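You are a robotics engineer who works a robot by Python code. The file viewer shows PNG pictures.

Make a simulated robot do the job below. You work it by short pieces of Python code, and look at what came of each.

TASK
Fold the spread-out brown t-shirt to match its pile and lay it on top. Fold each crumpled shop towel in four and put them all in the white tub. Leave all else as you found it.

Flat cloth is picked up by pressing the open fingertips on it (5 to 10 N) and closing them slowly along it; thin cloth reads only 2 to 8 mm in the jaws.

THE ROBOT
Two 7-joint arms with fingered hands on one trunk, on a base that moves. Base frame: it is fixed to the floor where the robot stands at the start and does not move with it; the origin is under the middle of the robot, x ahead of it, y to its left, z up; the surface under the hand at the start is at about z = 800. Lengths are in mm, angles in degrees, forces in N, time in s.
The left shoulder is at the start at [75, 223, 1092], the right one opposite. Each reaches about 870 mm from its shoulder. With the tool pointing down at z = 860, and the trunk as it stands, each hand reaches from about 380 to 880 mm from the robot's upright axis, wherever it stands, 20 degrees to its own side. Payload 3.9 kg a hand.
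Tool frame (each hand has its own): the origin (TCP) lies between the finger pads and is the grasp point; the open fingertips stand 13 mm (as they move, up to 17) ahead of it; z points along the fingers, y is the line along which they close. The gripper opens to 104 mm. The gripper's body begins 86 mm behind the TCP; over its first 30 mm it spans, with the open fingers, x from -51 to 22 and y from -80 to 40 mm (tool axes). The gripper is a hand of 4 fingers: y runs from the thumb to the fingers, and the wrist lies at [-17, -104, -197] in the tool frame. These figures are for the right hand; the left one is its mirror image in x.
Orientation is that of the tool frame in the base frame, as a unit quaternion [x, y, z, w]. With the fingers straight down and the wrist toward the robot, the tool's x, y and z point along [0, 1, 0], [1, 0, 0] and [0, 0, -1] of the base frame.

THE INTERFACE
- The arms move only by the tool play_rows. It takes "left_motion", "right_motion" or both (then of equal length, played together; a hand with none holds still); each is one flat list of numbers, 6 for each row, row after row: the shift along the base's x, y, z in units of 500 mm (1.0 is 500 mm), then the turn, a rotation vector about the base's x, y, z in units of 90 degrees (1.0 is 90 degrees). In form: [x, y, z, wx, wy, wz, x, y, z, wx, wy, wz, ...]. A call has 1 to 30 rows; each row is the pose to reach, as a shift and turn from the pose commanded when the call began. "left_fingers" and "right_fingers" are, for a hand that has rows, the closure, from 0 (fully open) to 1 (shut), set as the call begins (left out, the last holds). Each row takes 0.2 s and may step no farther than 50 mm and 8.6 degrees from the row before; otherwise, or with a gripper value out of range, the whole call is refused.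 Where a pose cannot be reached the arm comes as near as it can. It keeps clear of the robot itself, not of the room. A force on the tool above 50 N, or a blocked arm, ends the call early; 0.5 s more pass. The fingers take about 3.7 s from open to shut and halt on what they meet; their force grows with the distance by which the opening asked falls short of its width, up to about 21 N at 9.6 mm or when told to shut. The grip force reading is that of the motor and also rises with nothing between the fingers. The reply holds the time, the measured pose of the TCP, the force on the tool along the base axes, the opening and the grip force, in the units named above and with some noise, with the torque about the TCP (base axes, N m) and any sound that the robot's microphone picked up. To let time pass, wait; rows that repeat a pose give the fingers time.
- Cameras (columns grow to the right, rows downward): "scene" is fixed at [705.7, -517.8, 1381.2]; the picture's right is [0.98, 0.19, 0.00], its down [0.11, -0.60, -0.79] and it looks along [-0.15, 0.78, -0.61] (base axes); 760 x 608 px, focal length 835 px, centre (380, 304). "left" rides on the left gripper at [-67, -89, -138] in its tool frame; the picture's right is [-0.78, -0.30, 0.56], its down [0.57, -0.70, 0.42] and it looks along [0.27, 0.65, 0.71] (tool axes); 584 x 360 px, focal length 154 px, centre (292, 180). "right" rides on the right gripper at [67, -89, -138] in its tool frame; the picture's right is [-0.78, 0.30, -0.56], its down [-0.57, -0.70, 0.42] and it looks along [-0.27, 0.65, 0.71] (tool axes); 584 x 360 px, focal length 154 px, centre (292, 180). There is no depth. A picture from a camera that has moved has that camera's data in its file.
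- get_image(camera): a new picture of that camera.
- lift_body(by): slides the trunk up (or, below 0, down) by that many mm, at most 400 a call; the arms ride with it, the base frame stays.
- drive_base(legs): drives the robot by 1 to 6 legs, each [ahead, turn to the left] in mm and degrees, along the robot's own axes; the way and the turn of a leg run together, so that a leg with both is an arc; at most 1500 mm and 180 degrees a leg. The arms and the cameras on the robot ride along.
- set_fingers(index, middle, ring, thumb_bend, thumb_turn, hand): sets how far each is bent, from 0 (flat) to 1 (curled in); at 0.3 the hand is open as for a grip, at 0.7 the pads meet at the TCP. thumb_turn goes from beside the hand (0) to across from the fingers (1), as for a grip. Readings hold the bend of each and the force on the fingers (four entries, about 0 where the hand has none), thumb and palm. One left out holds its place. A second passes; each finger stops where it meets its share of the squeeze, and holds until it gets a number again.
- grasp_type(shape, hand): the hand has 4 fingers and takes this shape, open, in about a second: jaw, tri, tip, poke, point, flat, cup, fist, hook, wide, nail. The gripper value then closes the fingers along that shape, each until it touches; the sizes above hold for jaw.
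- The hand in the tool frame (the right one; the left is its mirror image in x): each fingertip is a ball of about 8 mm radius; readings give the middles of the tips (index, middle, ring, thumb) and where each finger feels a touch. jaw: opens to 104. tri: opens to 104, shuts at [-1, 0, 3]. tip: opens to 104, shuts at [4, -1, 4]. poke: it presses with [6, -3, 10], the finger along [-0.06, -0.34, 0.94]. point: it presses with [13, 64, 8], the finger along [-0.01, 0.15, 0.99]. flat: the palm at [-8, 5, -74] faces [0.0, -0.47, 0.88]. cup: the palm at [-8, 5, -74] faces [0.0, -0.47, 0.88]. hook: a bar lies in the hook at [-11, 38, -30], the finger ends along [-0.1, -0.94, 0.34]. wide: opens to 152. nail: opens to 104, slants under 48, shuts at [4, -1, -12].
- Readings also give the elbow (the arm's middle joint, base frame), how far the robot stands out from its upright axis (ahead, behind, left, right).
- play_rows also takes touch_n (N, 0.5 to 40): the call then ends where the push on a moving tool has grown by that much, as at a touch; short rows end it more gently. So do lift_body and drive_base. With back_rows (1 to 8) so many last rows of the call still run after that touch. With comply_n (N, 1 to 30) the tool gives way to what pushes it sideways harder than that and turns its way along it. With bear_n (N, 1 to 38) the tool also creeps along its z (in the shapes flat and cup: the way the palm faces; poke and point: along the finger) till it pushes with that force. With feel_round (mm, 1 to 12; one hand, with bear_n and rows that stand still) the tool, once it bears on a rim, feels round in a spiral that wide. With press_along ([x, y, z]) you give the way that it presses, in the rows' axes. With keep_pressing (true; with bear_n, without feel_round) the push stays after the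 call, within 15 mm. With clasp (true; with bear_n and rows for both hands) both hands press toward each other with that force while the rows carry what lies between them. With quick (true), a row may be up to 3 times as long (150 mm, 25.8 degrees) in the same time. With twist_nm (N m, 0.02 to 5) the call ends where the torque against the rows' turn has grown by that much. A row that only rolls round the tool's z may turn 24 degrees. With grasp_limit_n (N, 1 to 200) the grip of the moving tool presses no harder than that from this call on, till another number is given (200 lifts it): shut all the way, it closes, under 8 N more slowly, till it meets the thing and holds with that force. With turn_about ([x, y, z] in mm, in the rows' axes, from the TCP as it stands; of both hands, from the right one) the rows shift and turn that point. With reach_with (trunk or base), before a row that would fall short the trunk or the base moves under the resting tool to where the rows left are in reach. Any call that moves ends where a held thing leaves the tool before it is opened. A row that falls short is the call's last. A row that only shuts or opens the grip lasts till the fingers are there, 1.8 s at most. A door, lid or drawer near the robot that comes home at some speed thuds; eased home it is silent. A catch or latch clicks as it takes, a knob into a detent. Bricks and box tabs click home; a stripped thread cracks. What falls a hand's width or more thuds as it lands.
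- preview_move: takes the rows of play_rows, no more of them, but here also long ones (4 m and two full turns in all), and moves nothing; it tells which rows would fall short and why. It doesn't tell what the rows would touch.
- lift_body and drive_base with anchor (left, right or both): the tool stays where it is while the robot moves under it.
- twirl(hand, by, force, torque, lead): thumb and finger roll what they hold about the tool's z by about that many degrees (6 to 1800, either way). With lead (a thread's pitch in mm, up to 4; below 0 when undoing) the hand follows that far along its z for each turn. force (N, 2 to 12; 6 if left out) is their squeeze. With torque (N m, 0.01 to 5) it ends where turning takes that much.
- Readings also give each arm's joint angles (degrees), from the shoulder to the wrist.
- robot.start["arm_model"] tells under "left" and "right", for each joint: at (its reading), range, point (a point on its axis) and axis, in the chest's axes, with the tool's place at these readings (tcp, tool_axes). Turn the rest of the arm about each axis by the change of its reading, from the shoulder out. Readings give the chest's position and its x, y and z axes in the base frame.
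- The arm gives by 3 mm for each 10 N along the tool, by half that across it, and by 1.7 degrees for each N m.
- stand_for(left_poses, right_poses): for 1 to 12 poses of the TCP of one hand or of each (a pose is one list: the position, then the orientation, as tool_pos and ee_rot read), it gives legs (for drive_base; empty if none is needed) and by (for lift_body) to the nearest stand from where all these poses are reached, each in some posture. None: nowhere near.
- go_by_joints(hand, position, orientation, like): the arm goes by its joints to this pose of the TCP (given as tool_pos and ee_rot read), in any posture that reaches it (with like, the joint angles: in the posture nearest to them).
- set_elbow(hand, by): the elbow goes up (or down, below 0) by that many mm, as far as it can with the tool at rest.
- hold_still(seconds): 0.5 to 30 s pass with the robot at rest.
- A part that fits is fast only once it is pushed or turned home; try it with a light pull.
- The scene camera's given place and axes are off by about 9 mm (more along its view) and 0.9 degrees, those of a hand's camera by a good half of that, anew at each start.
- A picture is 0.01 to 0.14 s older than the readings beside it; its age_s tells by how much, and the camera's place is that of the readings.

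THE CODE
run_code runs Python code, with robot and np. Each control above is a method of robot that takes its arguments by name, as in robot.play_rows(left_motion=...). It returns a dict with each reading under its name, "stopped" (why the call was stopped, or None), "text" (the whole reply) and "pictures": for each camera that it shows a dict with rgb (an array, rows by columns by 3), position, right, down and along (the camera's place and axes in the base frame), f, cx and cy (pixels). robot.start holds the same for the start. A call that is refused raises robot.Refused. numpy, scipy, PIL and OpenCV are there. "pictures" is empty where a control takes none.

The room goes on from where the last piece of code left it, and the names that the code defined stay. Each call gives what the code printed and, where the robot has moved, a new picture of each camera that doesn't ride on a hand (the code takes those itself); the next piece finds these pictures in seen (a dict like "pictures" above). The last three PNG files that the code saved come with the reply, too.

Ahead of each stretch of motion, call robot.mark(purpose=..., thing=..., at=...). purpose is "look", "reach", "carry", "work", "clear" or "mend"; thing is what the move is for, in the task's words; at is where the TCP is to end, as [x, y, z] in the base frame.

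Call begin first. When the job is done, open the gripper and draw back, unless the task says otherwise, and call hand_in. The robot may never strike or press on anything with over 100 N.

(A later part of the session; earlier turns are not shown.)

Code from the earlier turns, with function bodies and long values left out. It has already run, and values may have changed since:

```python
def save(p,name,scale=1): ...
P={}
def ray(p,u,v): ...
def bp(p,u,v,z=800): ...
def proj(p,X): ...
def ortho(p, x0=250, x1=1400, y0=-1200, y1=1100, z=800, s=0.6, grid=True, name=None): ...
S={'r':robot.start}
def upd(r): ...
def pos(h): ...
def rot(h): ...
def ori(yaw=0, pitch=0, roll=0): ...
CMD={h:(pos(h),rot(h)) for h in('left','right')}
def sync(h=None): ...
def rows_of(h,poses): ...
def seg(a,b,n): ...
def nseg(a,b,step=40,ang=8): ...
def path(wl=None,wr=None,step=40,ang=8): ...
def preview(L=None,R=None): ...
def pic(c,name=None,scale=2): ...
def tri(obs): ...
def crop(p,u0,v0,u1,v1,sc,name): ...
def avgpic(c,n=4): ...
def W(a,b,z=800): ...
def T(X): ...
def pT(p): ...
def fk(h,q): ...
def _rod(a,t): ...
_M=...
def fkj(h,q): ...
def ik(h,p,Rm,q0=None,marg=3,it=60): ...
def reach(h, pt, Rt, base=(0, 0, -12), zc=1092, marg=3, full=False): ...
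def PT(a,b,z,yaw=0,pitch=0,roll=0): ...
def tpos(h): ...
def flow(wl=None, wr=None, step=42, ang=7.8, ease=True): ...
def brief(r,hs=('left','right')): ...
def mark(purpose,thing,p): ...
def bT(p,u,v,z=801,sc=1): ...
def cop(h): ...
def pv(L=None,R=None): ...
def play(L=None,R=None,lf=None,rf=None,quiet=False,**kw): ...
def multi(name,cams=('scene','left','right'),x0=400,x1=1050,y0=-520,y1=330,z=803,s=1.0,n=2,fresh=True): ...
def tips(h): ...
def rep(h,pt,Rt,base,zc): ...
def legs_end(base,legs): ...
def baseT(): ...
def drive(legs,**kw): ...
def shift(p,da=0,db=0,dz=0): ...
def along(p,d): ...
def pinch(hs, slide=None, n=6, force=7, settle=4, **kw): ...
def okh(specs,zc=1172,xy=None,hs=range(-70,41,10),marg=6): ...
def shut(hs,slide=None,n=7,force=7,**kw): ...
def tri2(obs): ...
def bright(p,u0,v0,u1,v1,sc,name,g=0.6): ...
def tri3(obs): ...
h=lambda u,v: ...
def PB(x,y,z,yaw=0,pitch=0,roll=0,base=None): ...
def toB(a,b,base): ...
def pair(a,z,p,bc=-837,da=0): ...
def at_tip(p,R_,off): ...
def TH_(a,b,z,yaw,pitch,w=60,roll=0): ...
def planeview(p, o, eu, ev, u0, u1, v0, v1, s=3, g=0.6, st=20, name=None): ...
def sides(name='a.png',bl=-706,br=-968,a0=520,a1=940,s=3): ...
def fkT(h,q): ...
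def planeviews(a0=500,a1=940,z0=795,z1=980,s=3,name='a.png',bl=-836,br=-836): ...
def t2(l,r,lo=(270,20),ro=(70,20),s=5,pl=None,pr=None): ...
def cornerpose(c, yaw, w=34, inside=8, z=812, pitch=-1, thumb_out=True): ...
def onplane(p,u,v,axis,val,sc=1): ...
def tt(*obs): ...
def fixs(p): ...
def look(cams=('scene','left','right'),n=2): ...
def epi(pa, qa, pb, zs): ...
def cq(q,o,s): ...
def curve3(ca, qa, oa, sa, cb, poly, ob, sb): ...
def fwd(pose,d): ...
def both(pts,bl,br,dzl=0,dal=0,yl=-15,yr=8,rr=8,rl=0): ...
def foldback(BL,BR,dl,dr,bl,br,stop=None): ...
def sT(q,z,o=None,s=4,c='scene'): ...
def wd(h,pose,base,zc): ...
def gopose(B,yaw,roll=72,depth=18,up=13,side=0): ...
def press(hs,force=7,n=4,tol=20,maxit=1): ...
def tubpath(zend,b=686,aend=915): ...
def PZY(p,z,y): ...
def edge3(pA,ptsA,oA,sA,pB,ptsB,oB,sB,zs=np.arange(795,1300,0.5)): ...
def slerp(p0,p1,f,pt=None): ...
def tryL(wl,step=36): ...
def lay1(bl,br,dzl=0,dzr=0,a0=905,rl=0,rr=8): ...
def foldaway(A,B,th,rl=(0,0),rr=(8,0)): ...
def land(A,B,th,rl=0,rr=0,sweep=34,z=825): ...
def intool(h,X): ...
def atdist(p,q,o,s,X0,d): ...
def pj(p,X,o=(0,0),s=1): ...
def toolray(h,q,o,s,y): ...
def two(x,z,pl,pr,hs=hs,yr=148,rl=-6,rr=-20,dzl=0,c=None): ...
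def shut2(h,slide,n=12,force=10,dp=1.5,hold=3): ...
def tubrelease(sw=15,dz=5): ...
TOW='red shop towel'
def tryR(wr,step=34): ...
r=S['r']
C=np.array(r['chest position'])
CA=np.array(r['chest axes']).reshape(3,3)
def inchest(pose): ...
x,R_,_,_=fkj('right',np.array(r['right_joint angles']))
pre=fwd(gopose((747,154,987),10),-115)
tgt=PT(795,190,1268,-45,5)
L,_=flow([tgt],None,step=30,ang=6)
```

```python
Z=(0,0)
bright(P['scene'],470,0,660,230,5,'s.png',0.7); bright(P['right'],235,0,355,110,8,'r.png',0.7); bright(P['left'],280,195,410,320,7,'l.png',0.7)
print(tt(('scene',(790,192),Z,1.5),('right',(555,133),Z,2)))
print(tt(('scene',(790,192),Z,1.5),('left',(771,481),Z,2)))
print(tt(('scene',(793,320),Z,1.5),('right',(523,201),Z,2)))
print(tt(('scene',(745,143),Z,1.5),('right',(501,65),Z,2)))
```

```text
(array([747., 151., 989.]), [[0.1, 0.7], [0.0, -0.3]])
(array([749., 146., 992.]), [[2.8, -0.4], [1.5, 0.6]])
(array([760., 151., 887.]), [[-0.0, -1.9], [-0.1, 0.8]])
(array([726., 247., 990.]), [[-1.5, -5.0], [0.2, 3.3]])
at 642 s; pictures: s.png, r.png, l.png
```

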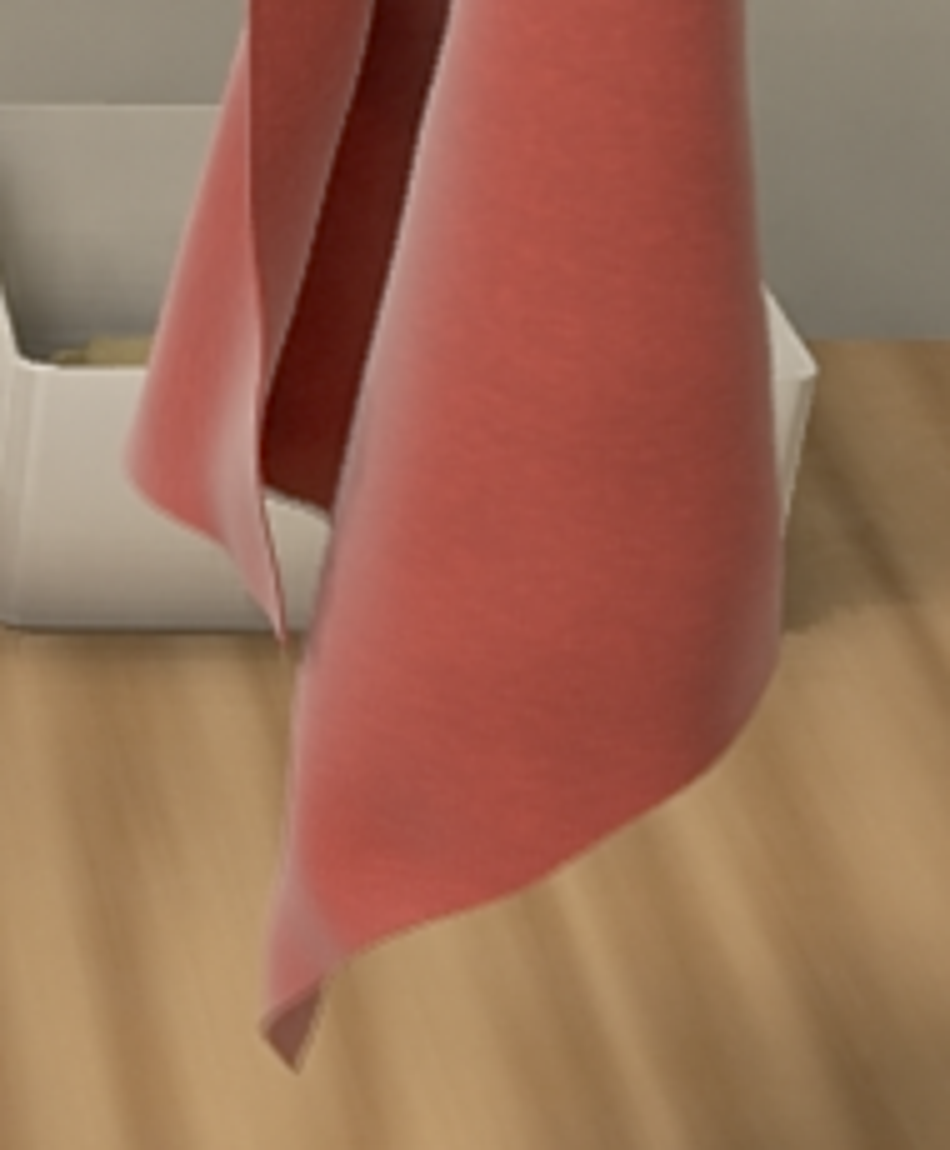

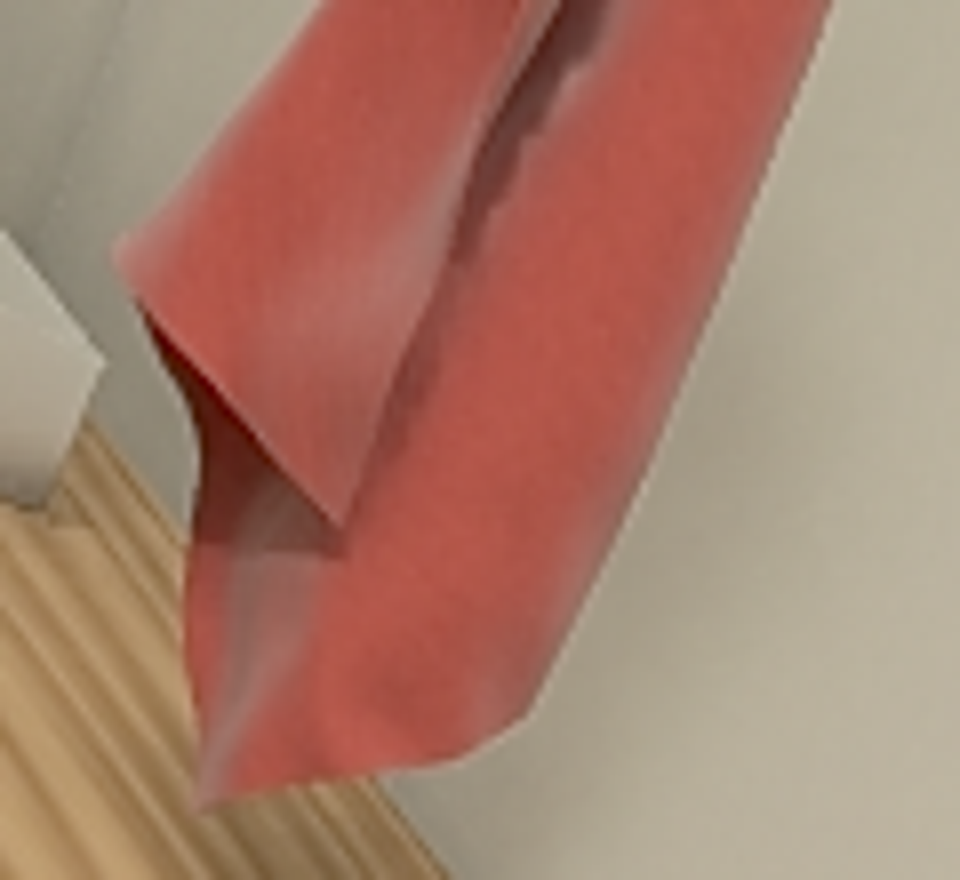

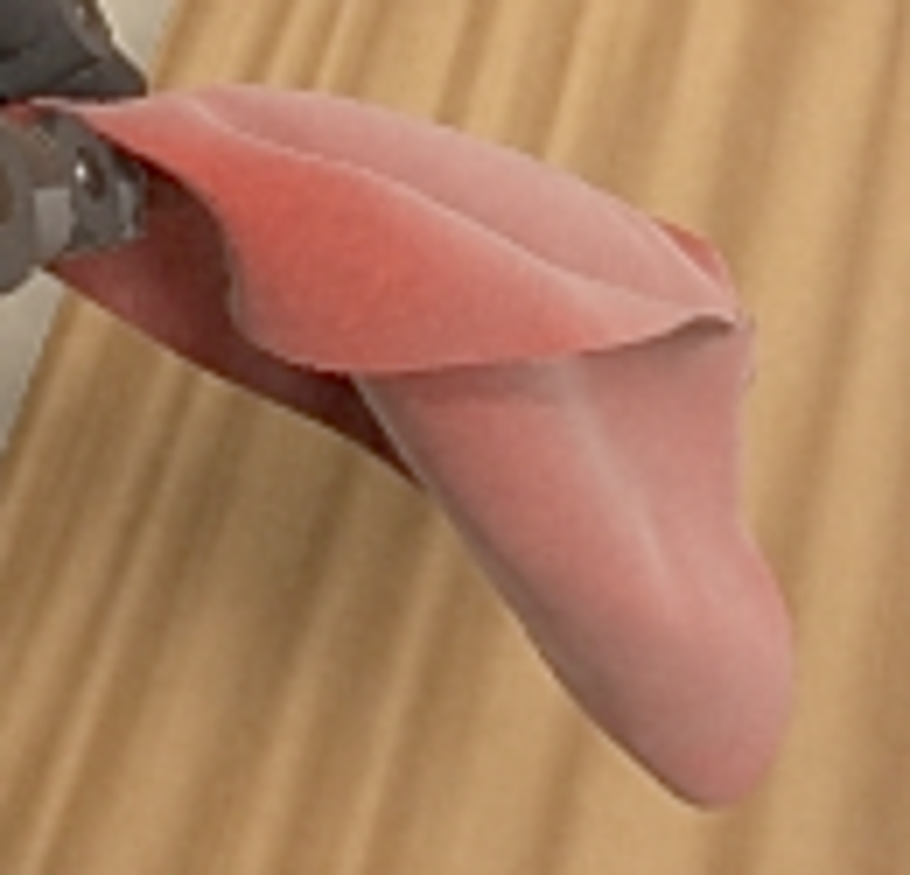

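```python
r=S['r']; C=np.array(r['chest position']); CA=np.array(r['chest axes']).reshape(3,3)
B=(747,150,989)
g=gopose(B,-2,side=-12); pre=fwd(g,-140); print(np.round(T(g[0])),np.round(T(pre[0])))
q1,e,pts=ik('right',*inchest(pre),[11,36,2,107,96,-62,28]); print(np.round(q1),e,np.round(T(C+CA.T@pts[3])))
q0=np.array(r['right_joint angles'])
for f in np.linspace(0,1,11):
    x,R_,pts,_=fkj('right',q0+(q1-q0)*f); print(round(f,1),np.round(T(C+CA.T@x)),np.round(T(C+CA.T@pts[3])),np.round(T(C+CA.T@pts[5])))
_,R=flow(None,[pre],step=34); pv(None,R)
```

```text
[ 736.  168. 1002.] [ 731.   35. 1045.]
[ -2.  38.   6. 122.  87. -52.  39.] 0.19593642320817298 [ 280. -178.  999.]
0.0 [ 525. -160.  965.] [ 156. -214. 1375.] [ 415. -243. 1140.]
0.1 [ 543. -122.  954.] [ 205. -239. 1369.] [ 466. -226. 1136.]
0.2 [560. -74. 944.] [ 251. -258. 1350.] [ 514. -195. 1125.]
0.3 [574. -21. 939.] [ 290. -271. 1318.] [ 553. -157. 1115.]
0.4 [588.  34. 942.] [ 321. -277. 1278.] [ 583. -116. 1107.]
0.5 [603.  83. 956.] [ 341. -277. 1230.] [ 606.  -82. 1106.]
0.6 [623. 121. 979.] [ 349. -271. 1179.] [ 623.  -60. 1111.]
0.7 [ 648.  139. 1007.] [ 346. -258. 1128.] [ 635.  -55. 1117.]
0.8 [ 678.  132. 1033.] [ 333. -238. 1079.] [ 641.  -71. 1119.]
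0.9 [ 708.   97. 1049.] [ 310. -211. 1035.] [ 638. -105. 1111.]
1.0 [ 731.   35. 1045.] [ 280. -178.  999.] [ 620. -153. 1090.]
right hand would fall short: row 8, 9, 10, 11 (row 8: joint 3, 5 at its end (1 is at the shoulder); short by 30.0 mm and 8.0 degrees; another posture of the arm reaches the last pose; with reach_with the robot looks for a place from which the rows are in reach)
at 645 s; pictures: scene
```

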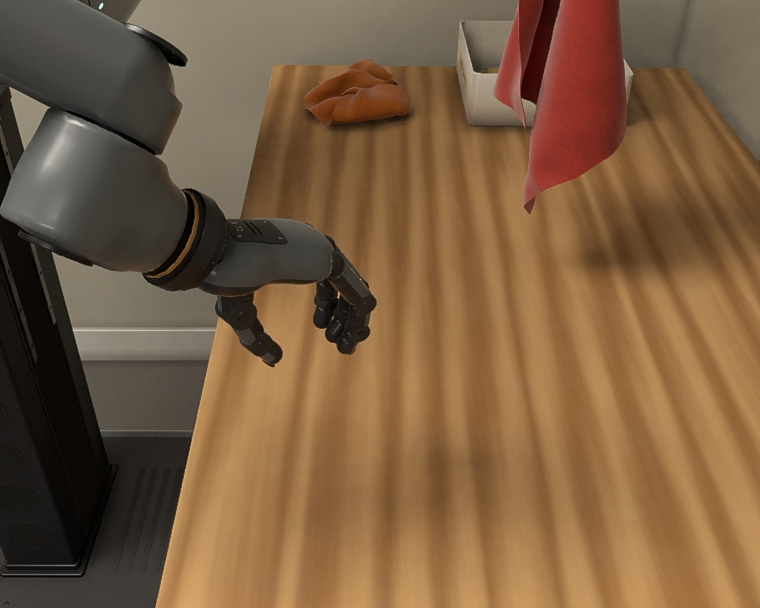

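```python
mark('reach',TOW,pre)
r=upd(robot.go_by_joints(hand='right',position=[float(x) for x in pre[0]],orientation=[float(x) for x in pre[1].as_quat()],like=[float(x) for x in q1]))
sync('right'); brief(r); print(r['right_joint angles'])
look()
save(P['scene'],'s.png',1.5); save(P['left'],'l.png',2); save(P['right'],'r.png',2)
```

```text
t=647.8 stopped=None
  left: T=[ 796.5  190.3 1268.1] F=[0.2, 0.0, -0.2] w=0.0 gf=20.6 ff=[0.0, 0.1, 0.0, 0.0, 0.0, 0.1] elbowT=[ 545.  561. 1318.]
  right: T=[ 731.6   34.7 1044.6] F=[-0.4, -0.6, -0.4] w=33.3 gf=0.0 ff=[0.0, 0.0, 0.0, 0.0, 0.0, 0.0] elbowT=[ 280. -247. 1080.]
[-2.9, 60.3, -2.1, 121.4, 103.6, -33.6, 36.4]
at 648 s; pictures: scene, s.png, l.png, r.png
```

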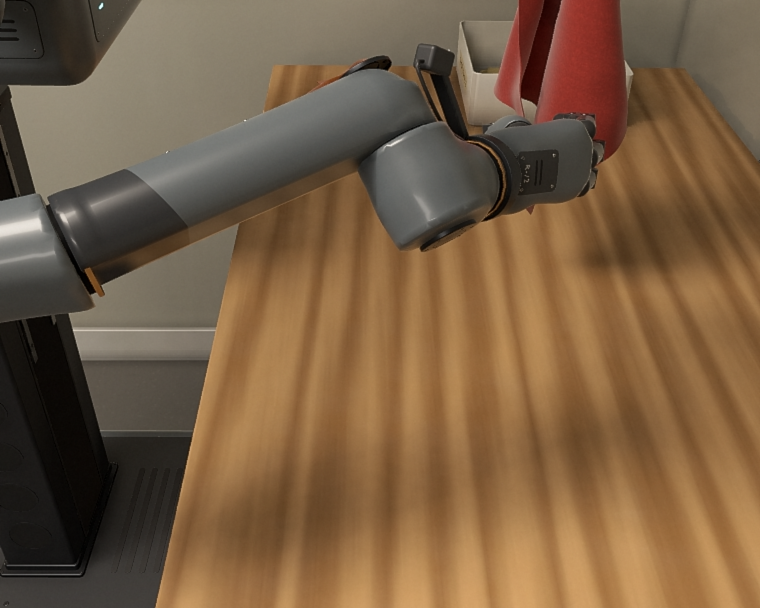

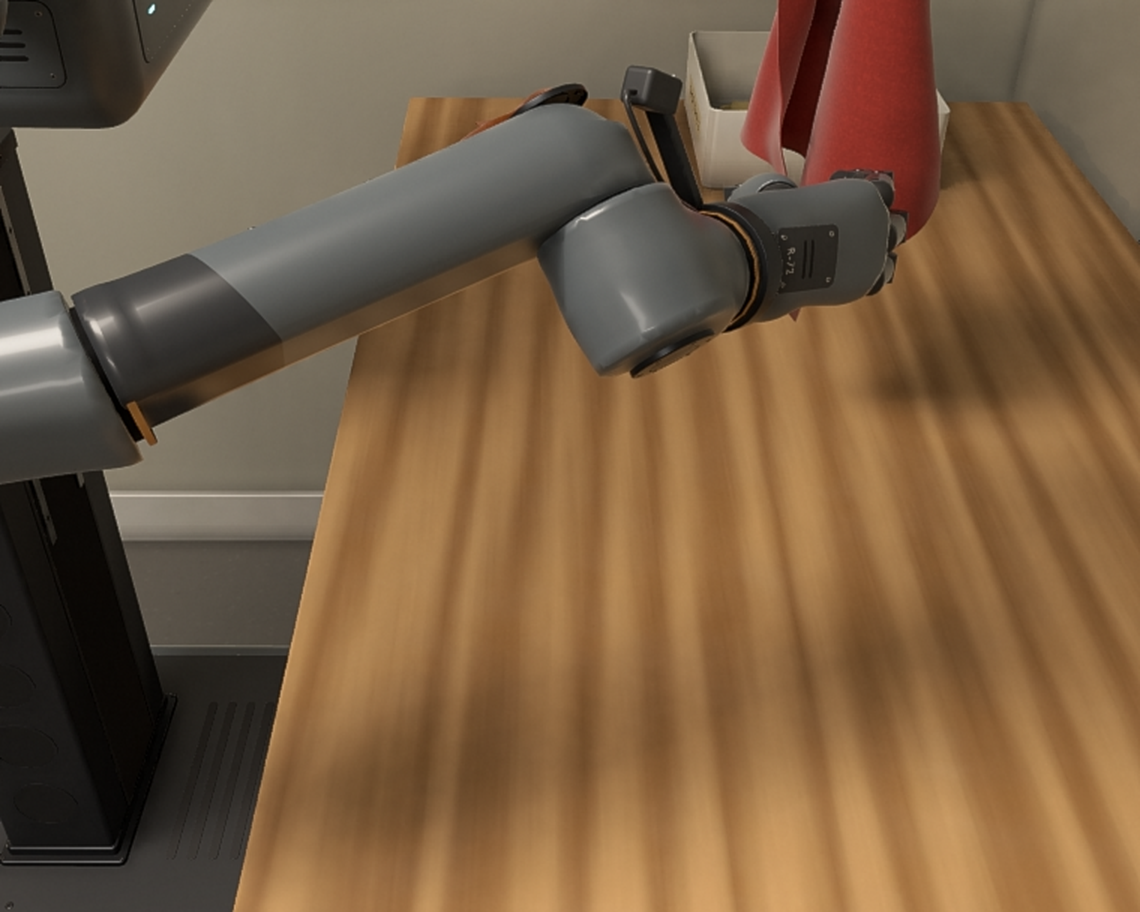

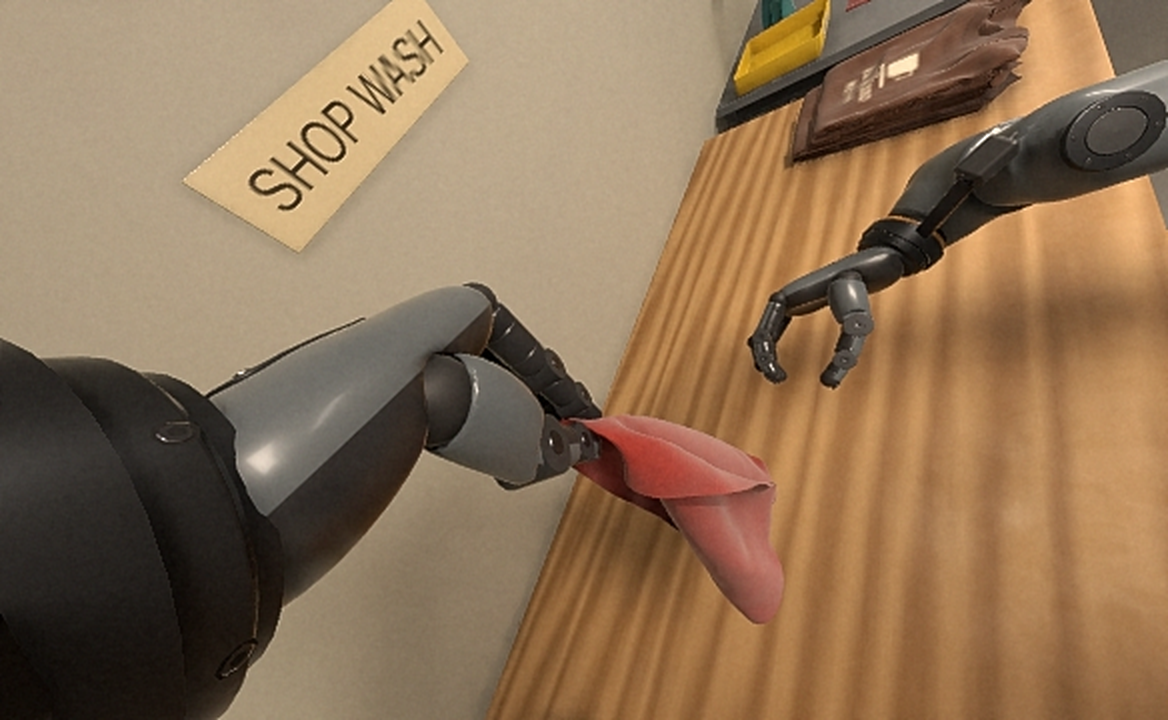

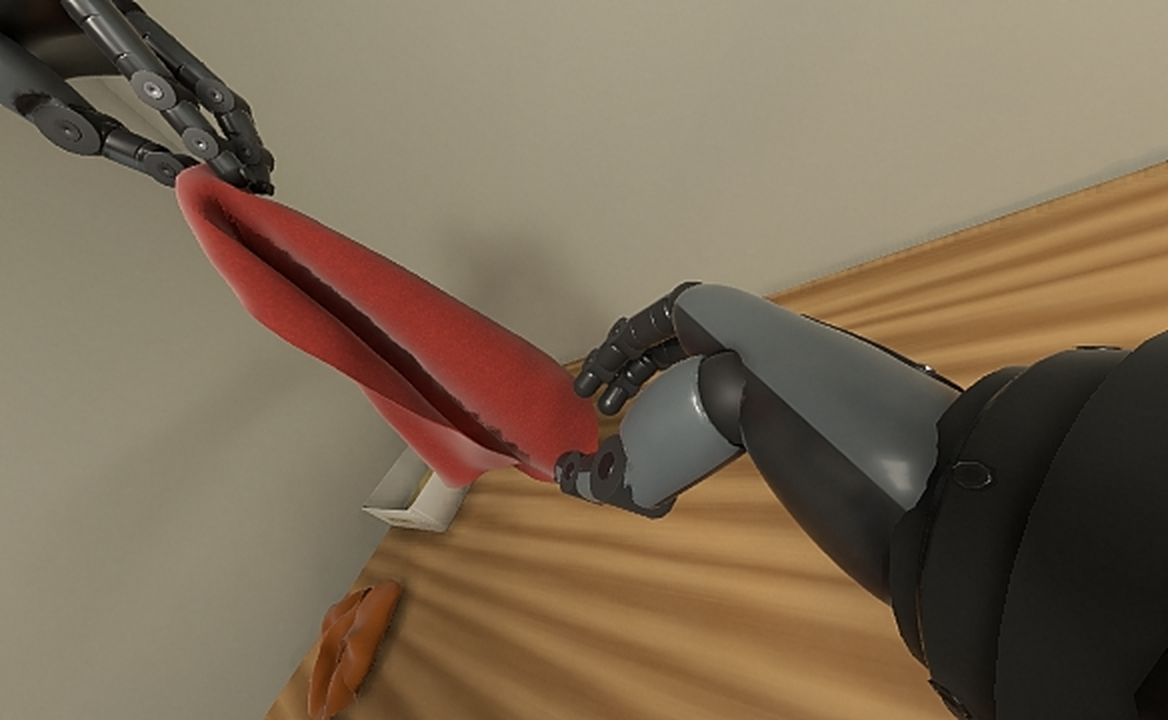

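```python
look()
bright(P['scene'],470,0,660,230,5,'s.png',0.7); bright(P['right'],190,170,320,260,8,'r.png',0.7); bright(P['left'],330,150,460,320,6,'l.png',0.7)
print(tt(('right',(519,464),Z,2),('left',(769,484),Z,2)))
print(pj(P['scene'],B,(470,0),5),pj(P['right'],B,(190,170),8),pj(P['left'],B,(330,150),6))
print(tips('right'))
```

```text
(array([748., 151., 993.]), [[1.4, -3.3], [2.9, 1.7]])
[285. 646.] [584. 485.] [351. 564.]
[[ 757.   40. 1052.]
 [ 757.   34. 1033.]
 [ 755.   25. 1014.]
 [ 707.   38. 1044.]]
at 648 s; pictures: s.png, r.png, l.png
```

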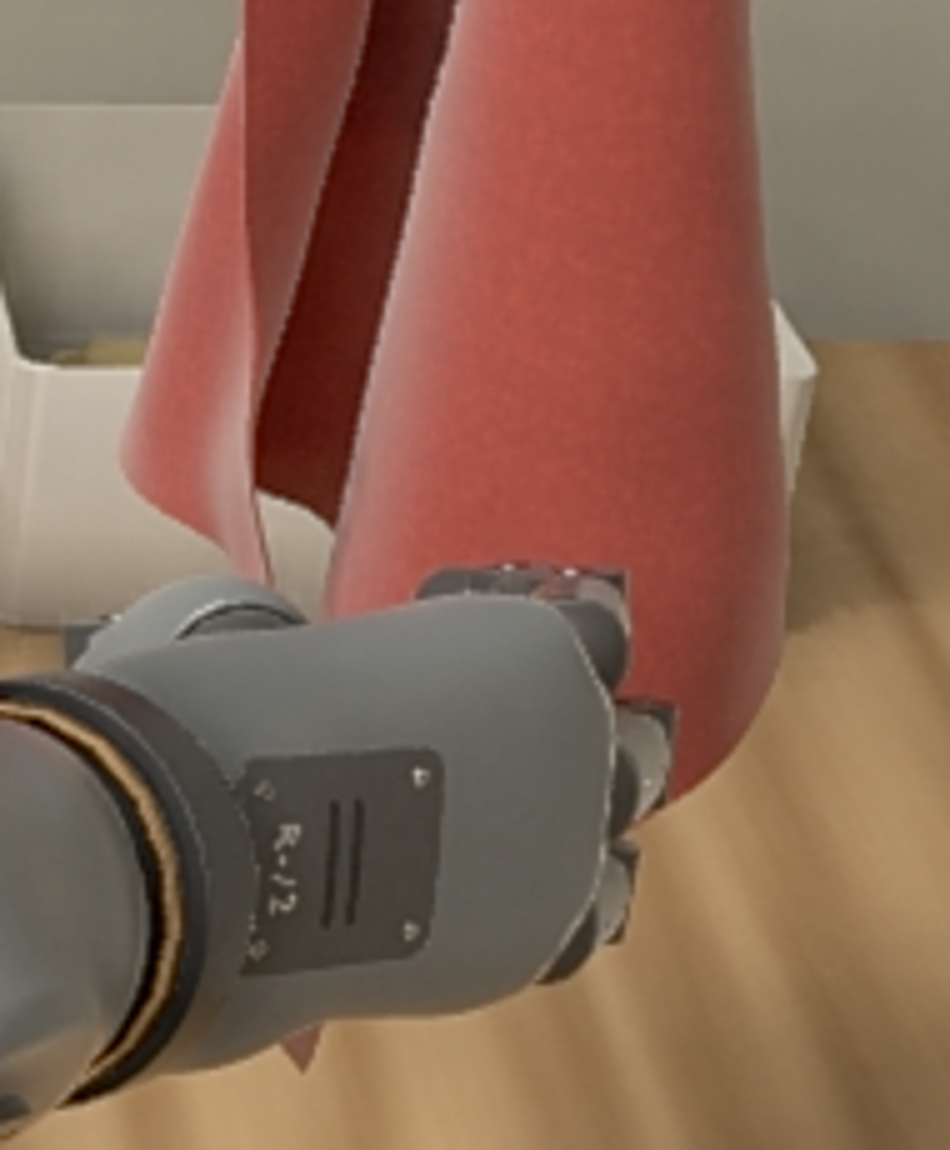

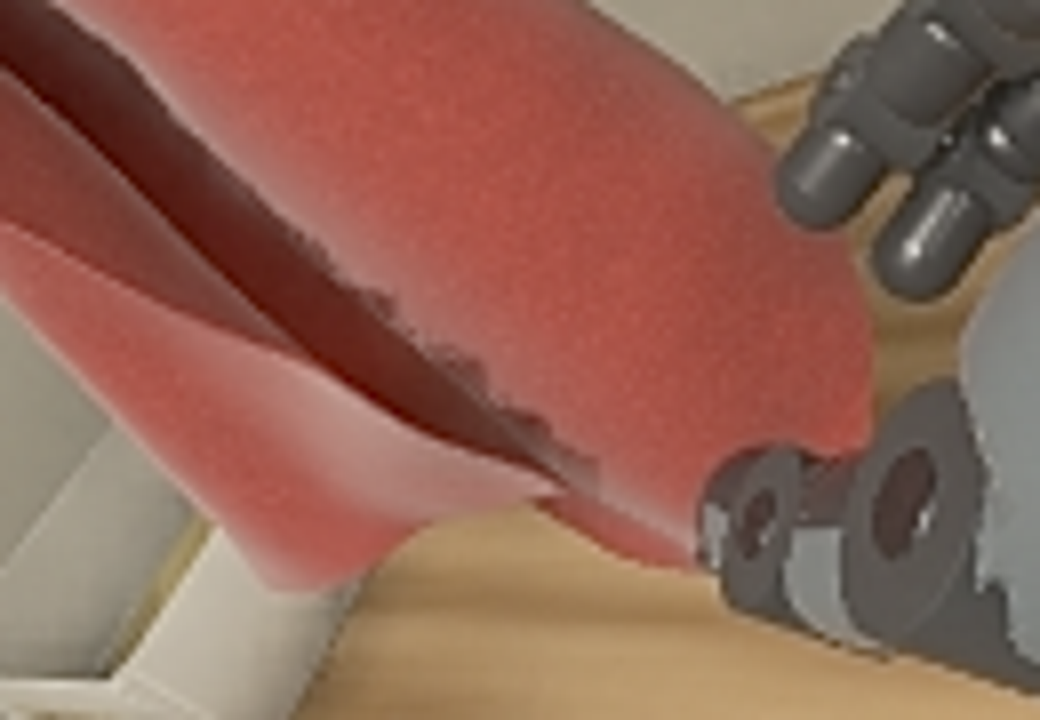

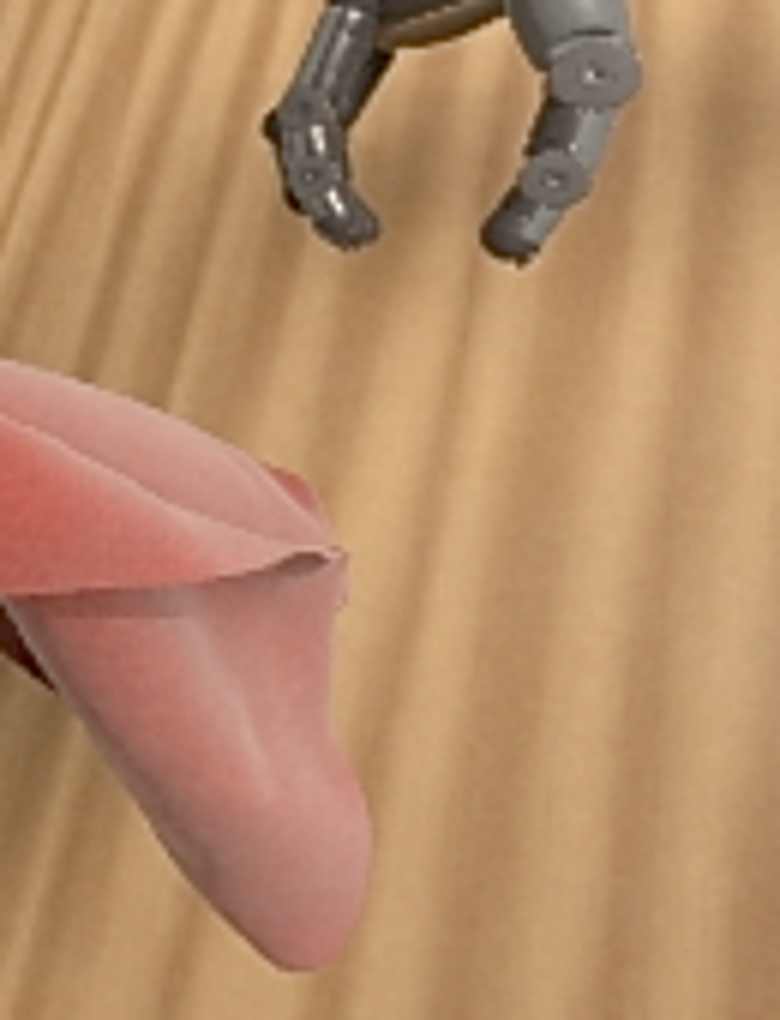

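```python
B=(746,150,992)
g=gopose(B,-2,depth=20,up=15,side=-10)
mid=fwd(gopose(B,-2,depth=20,up=15,side=-11),-45)
_,R=flow(None,[mid],step=30); R=R+seg(mid,g,3)+[g]
if pv(None,R):
    mark('reach',TOW,g); play(None,R)
look()
bright(P['right'],220,140,350,260,8,'r.png',0.7); bright(P['left'],320,170,460,320,6,'l.png',0.7); save(P['scene'],'s.png',1.2)
```

```text
every row is in reach
t=650.3 stopped=None
  right: T=[ 736.   171.4 1007.6] F=[-0.5, -0.2, -0.1] w=33.3 gf=0.0 ff=[0.0, 0.0, 0.0, 0.0, 0.0, 0.0] elbowT=[ 322. -193. 1020.]
at 651 s; pictures: scene, r.png, l.png, s.png
```

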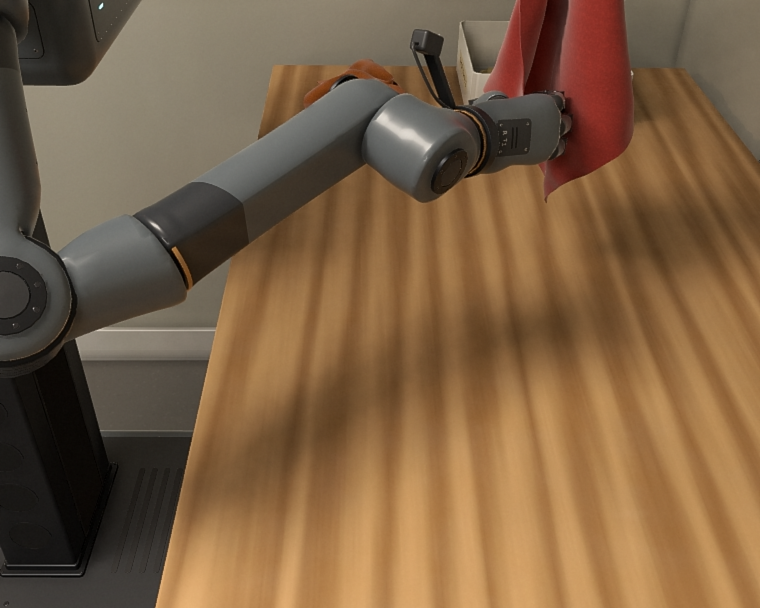

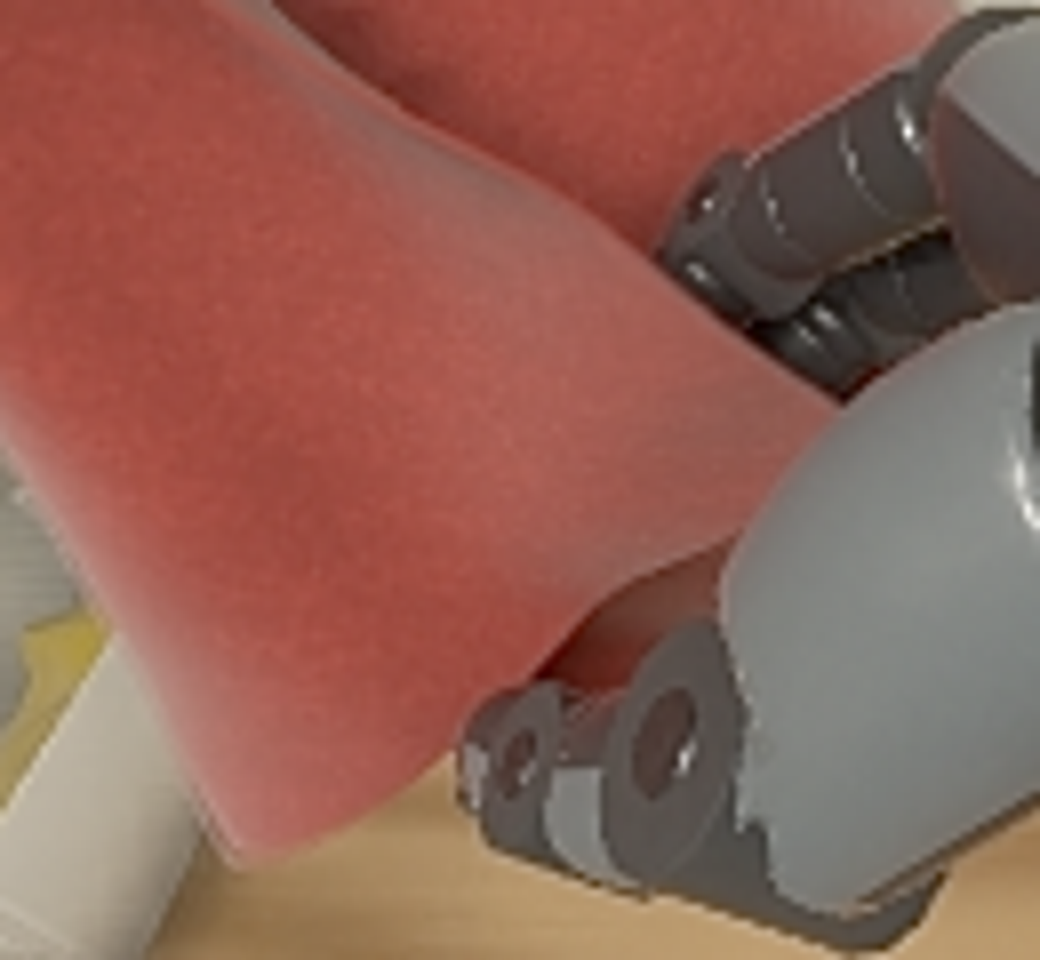

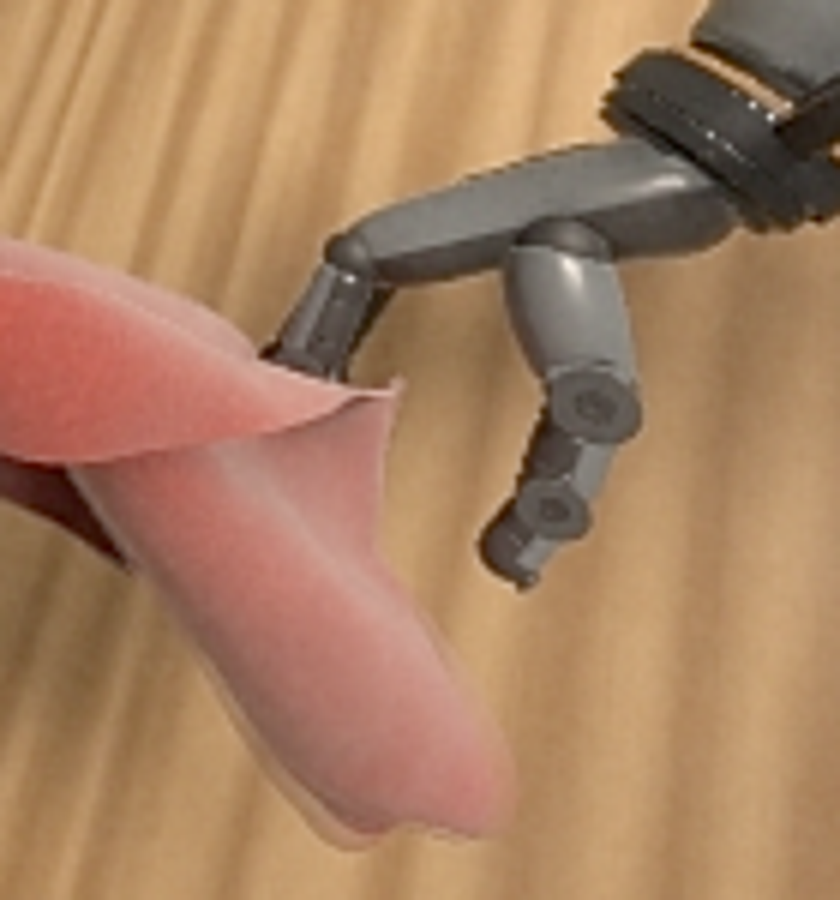

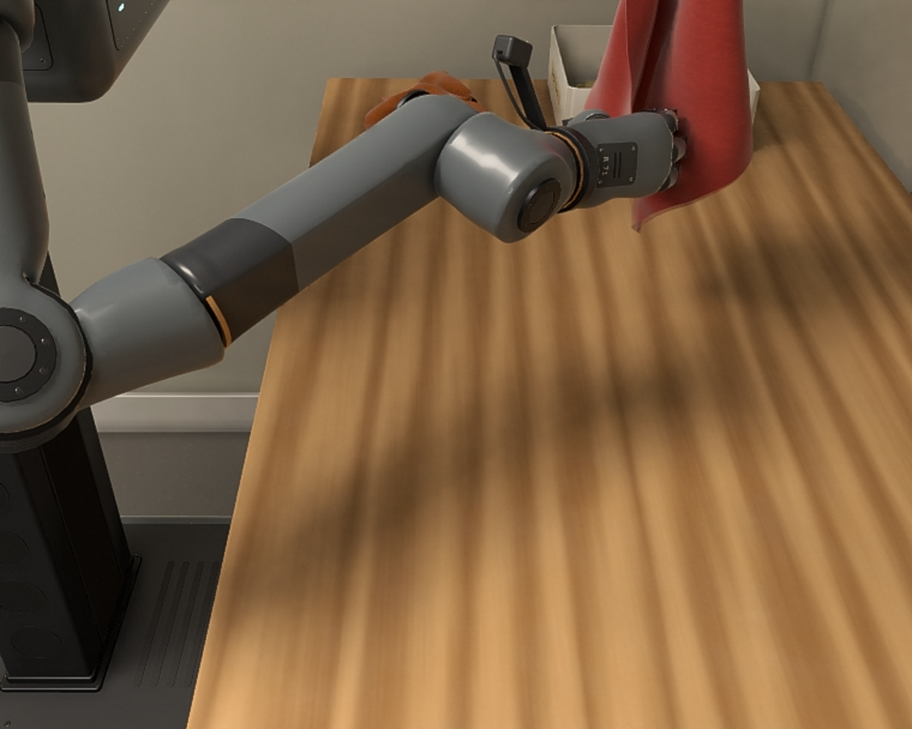

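```python
print(pj(P['right'],tpos('right'),(220,140),8), intool('right',tt(('left',(402,380),(320,170),6),('right',(880,450),(220,140),8))[0]))
g2=shift(CMD['right'],5,-2,2)
mark('reach',TOW,g2); play(None,seg(CMD['right'],g2,5)+[g2]*2,rf=1)
look()
bright(P['right'],220,140,350,260,8,'r.png',0.7); bright(P['left'],320,170,460,320,6,'l.png',0.7); save(P['right'],'s.png',2)
print(np.linalg.norm(pos('left')-pos('right')))
```

```text
[588. 567.] [-17.  16. -36.]
t=653.3 stopped=None
  right: T=[ 741.2  169.5 1009.4] F=[-0.5, -0.2, 0.1] w=0.0 gf=11.9 ff=[0.1, 0.1, 0.0, 0.0, 0.0, 0.0] elbowT=[ 327. -194. 1022.]
265.12282059453133
at 654 s; pictures: scene, r.png, l.png, s.png
```

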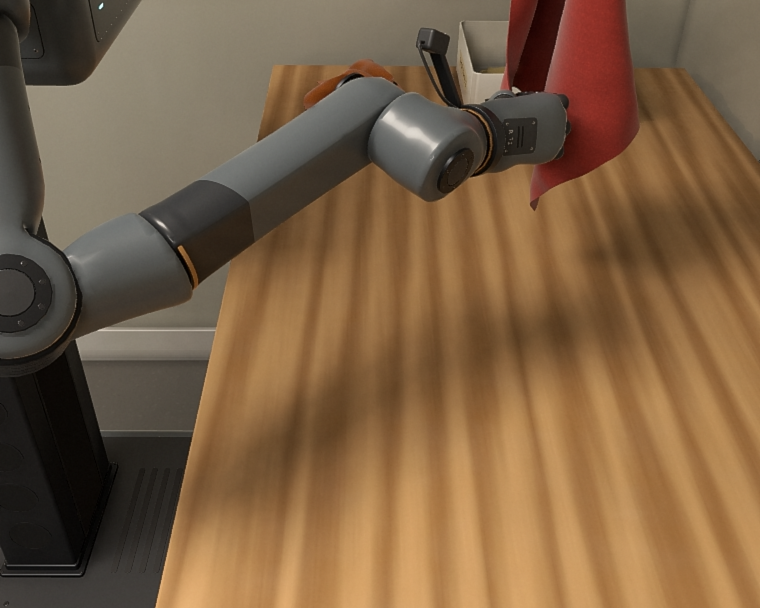

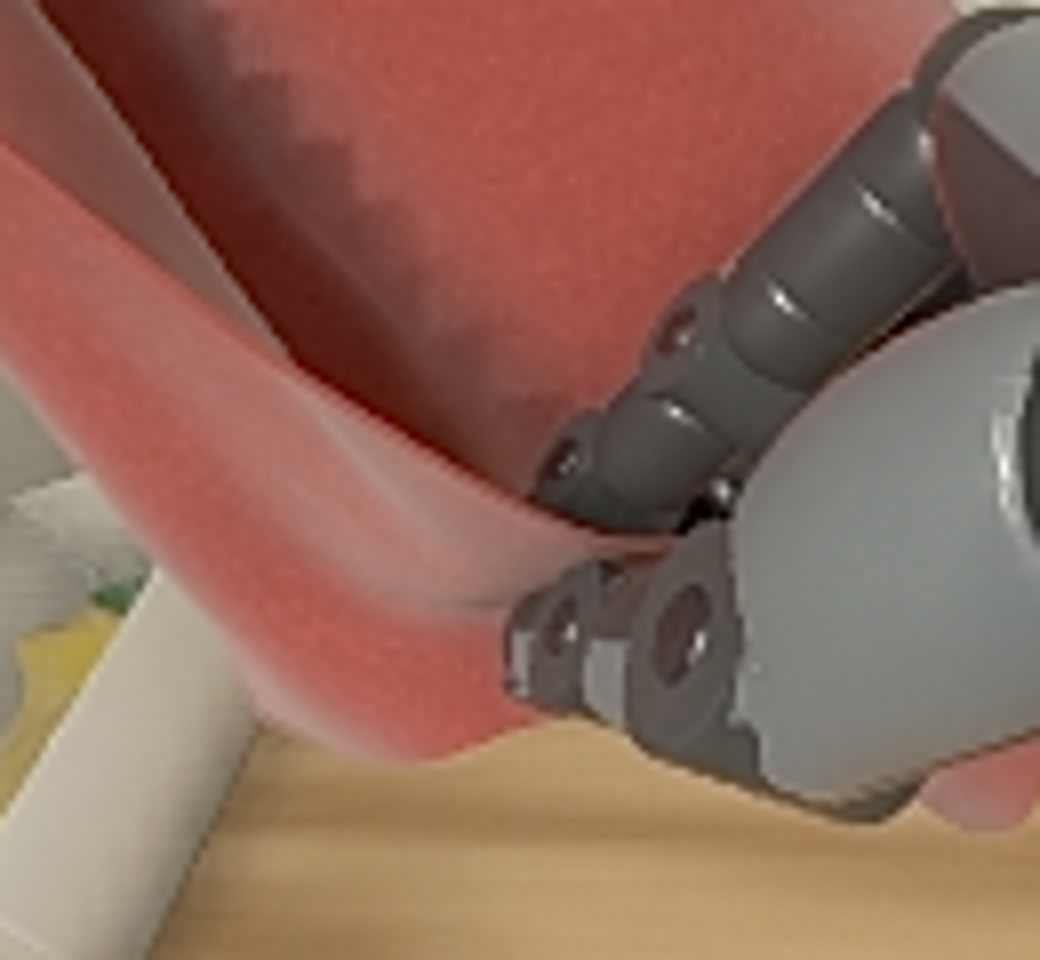

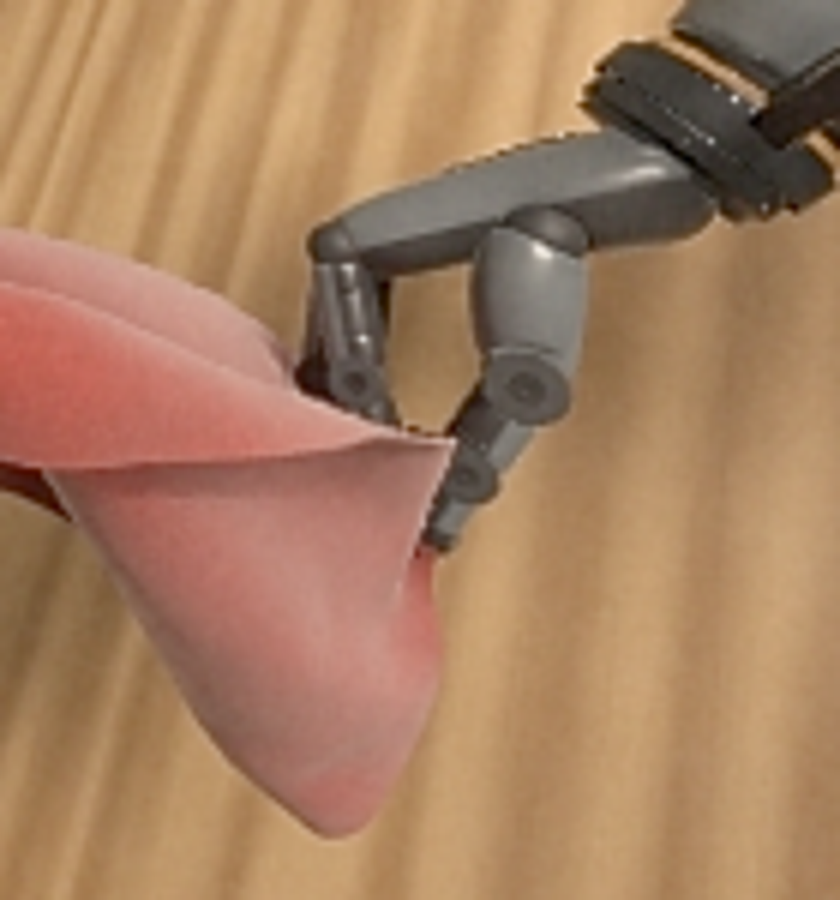

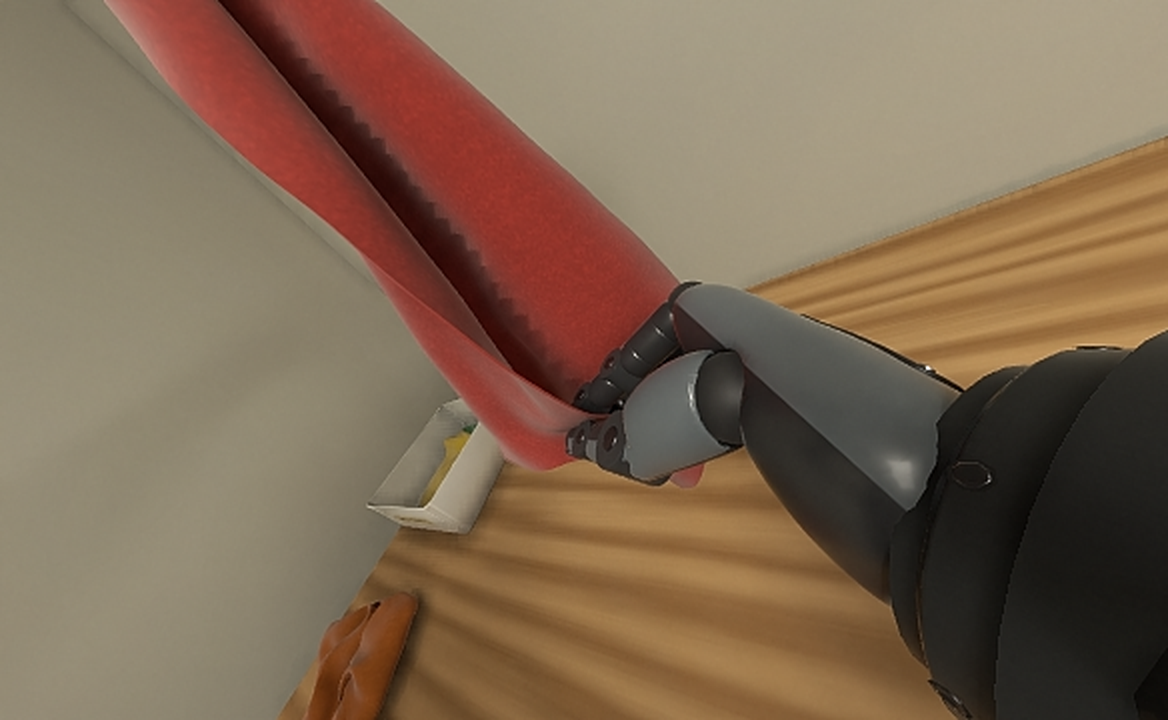

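```python
wl=[PT(808,240,1262,-32,7,0),PT(825,287,1232,-20,10,0),PT(842,320,1185,-9,12,0),PT(850,330,1146,-3,14,0)]
wr=[PT(768,133,1026,-1,3,58),PT(798,96,1052,0,7,42),PT(830,68,1104,2,11,22),PT(850,59,1152,3,14,8)]
L,R=flow(wl,wr,step=24)
print([round(np.linalg.norm(a[0]-b[0])) for a,b in zip(L,R)])
if pv(L,R):
    mark('work',TOW,R[-1]); play(L+[L[-1]]*2,R+[R[-1]]*2)
look()
save(P['scene'],'s.png',1.2); save(P['left'],'l.png',2); save(P['right'],'r.png',2)
```

```text
[264, 262, 263, 263, 264, 264, 264, 265, 266, 269, 271]
every row is in reach
t=660.0 stopped=None
  left: T=[ 851.1  329.5 1146.4] F=[0.3, -0.3, 0.3] w=0.0 gf=21.3 ff=[0.0, 0.0, 0.0, 0.1, 0.1, 0.0] elbowT=[ 503.  640. 1261.]
  right: T=[ 849.4   59.8 1152.4] F=[-0.8, -0.6, -0.6] w=0.0 gf=20.9 ff=[0.0, 0.0, 0.0, 0.0, 0.0, 0.0] elbowT=[ 467. -208. 1176.]
at 661 s; pictures: scene, s.png, l.png, r.png
```

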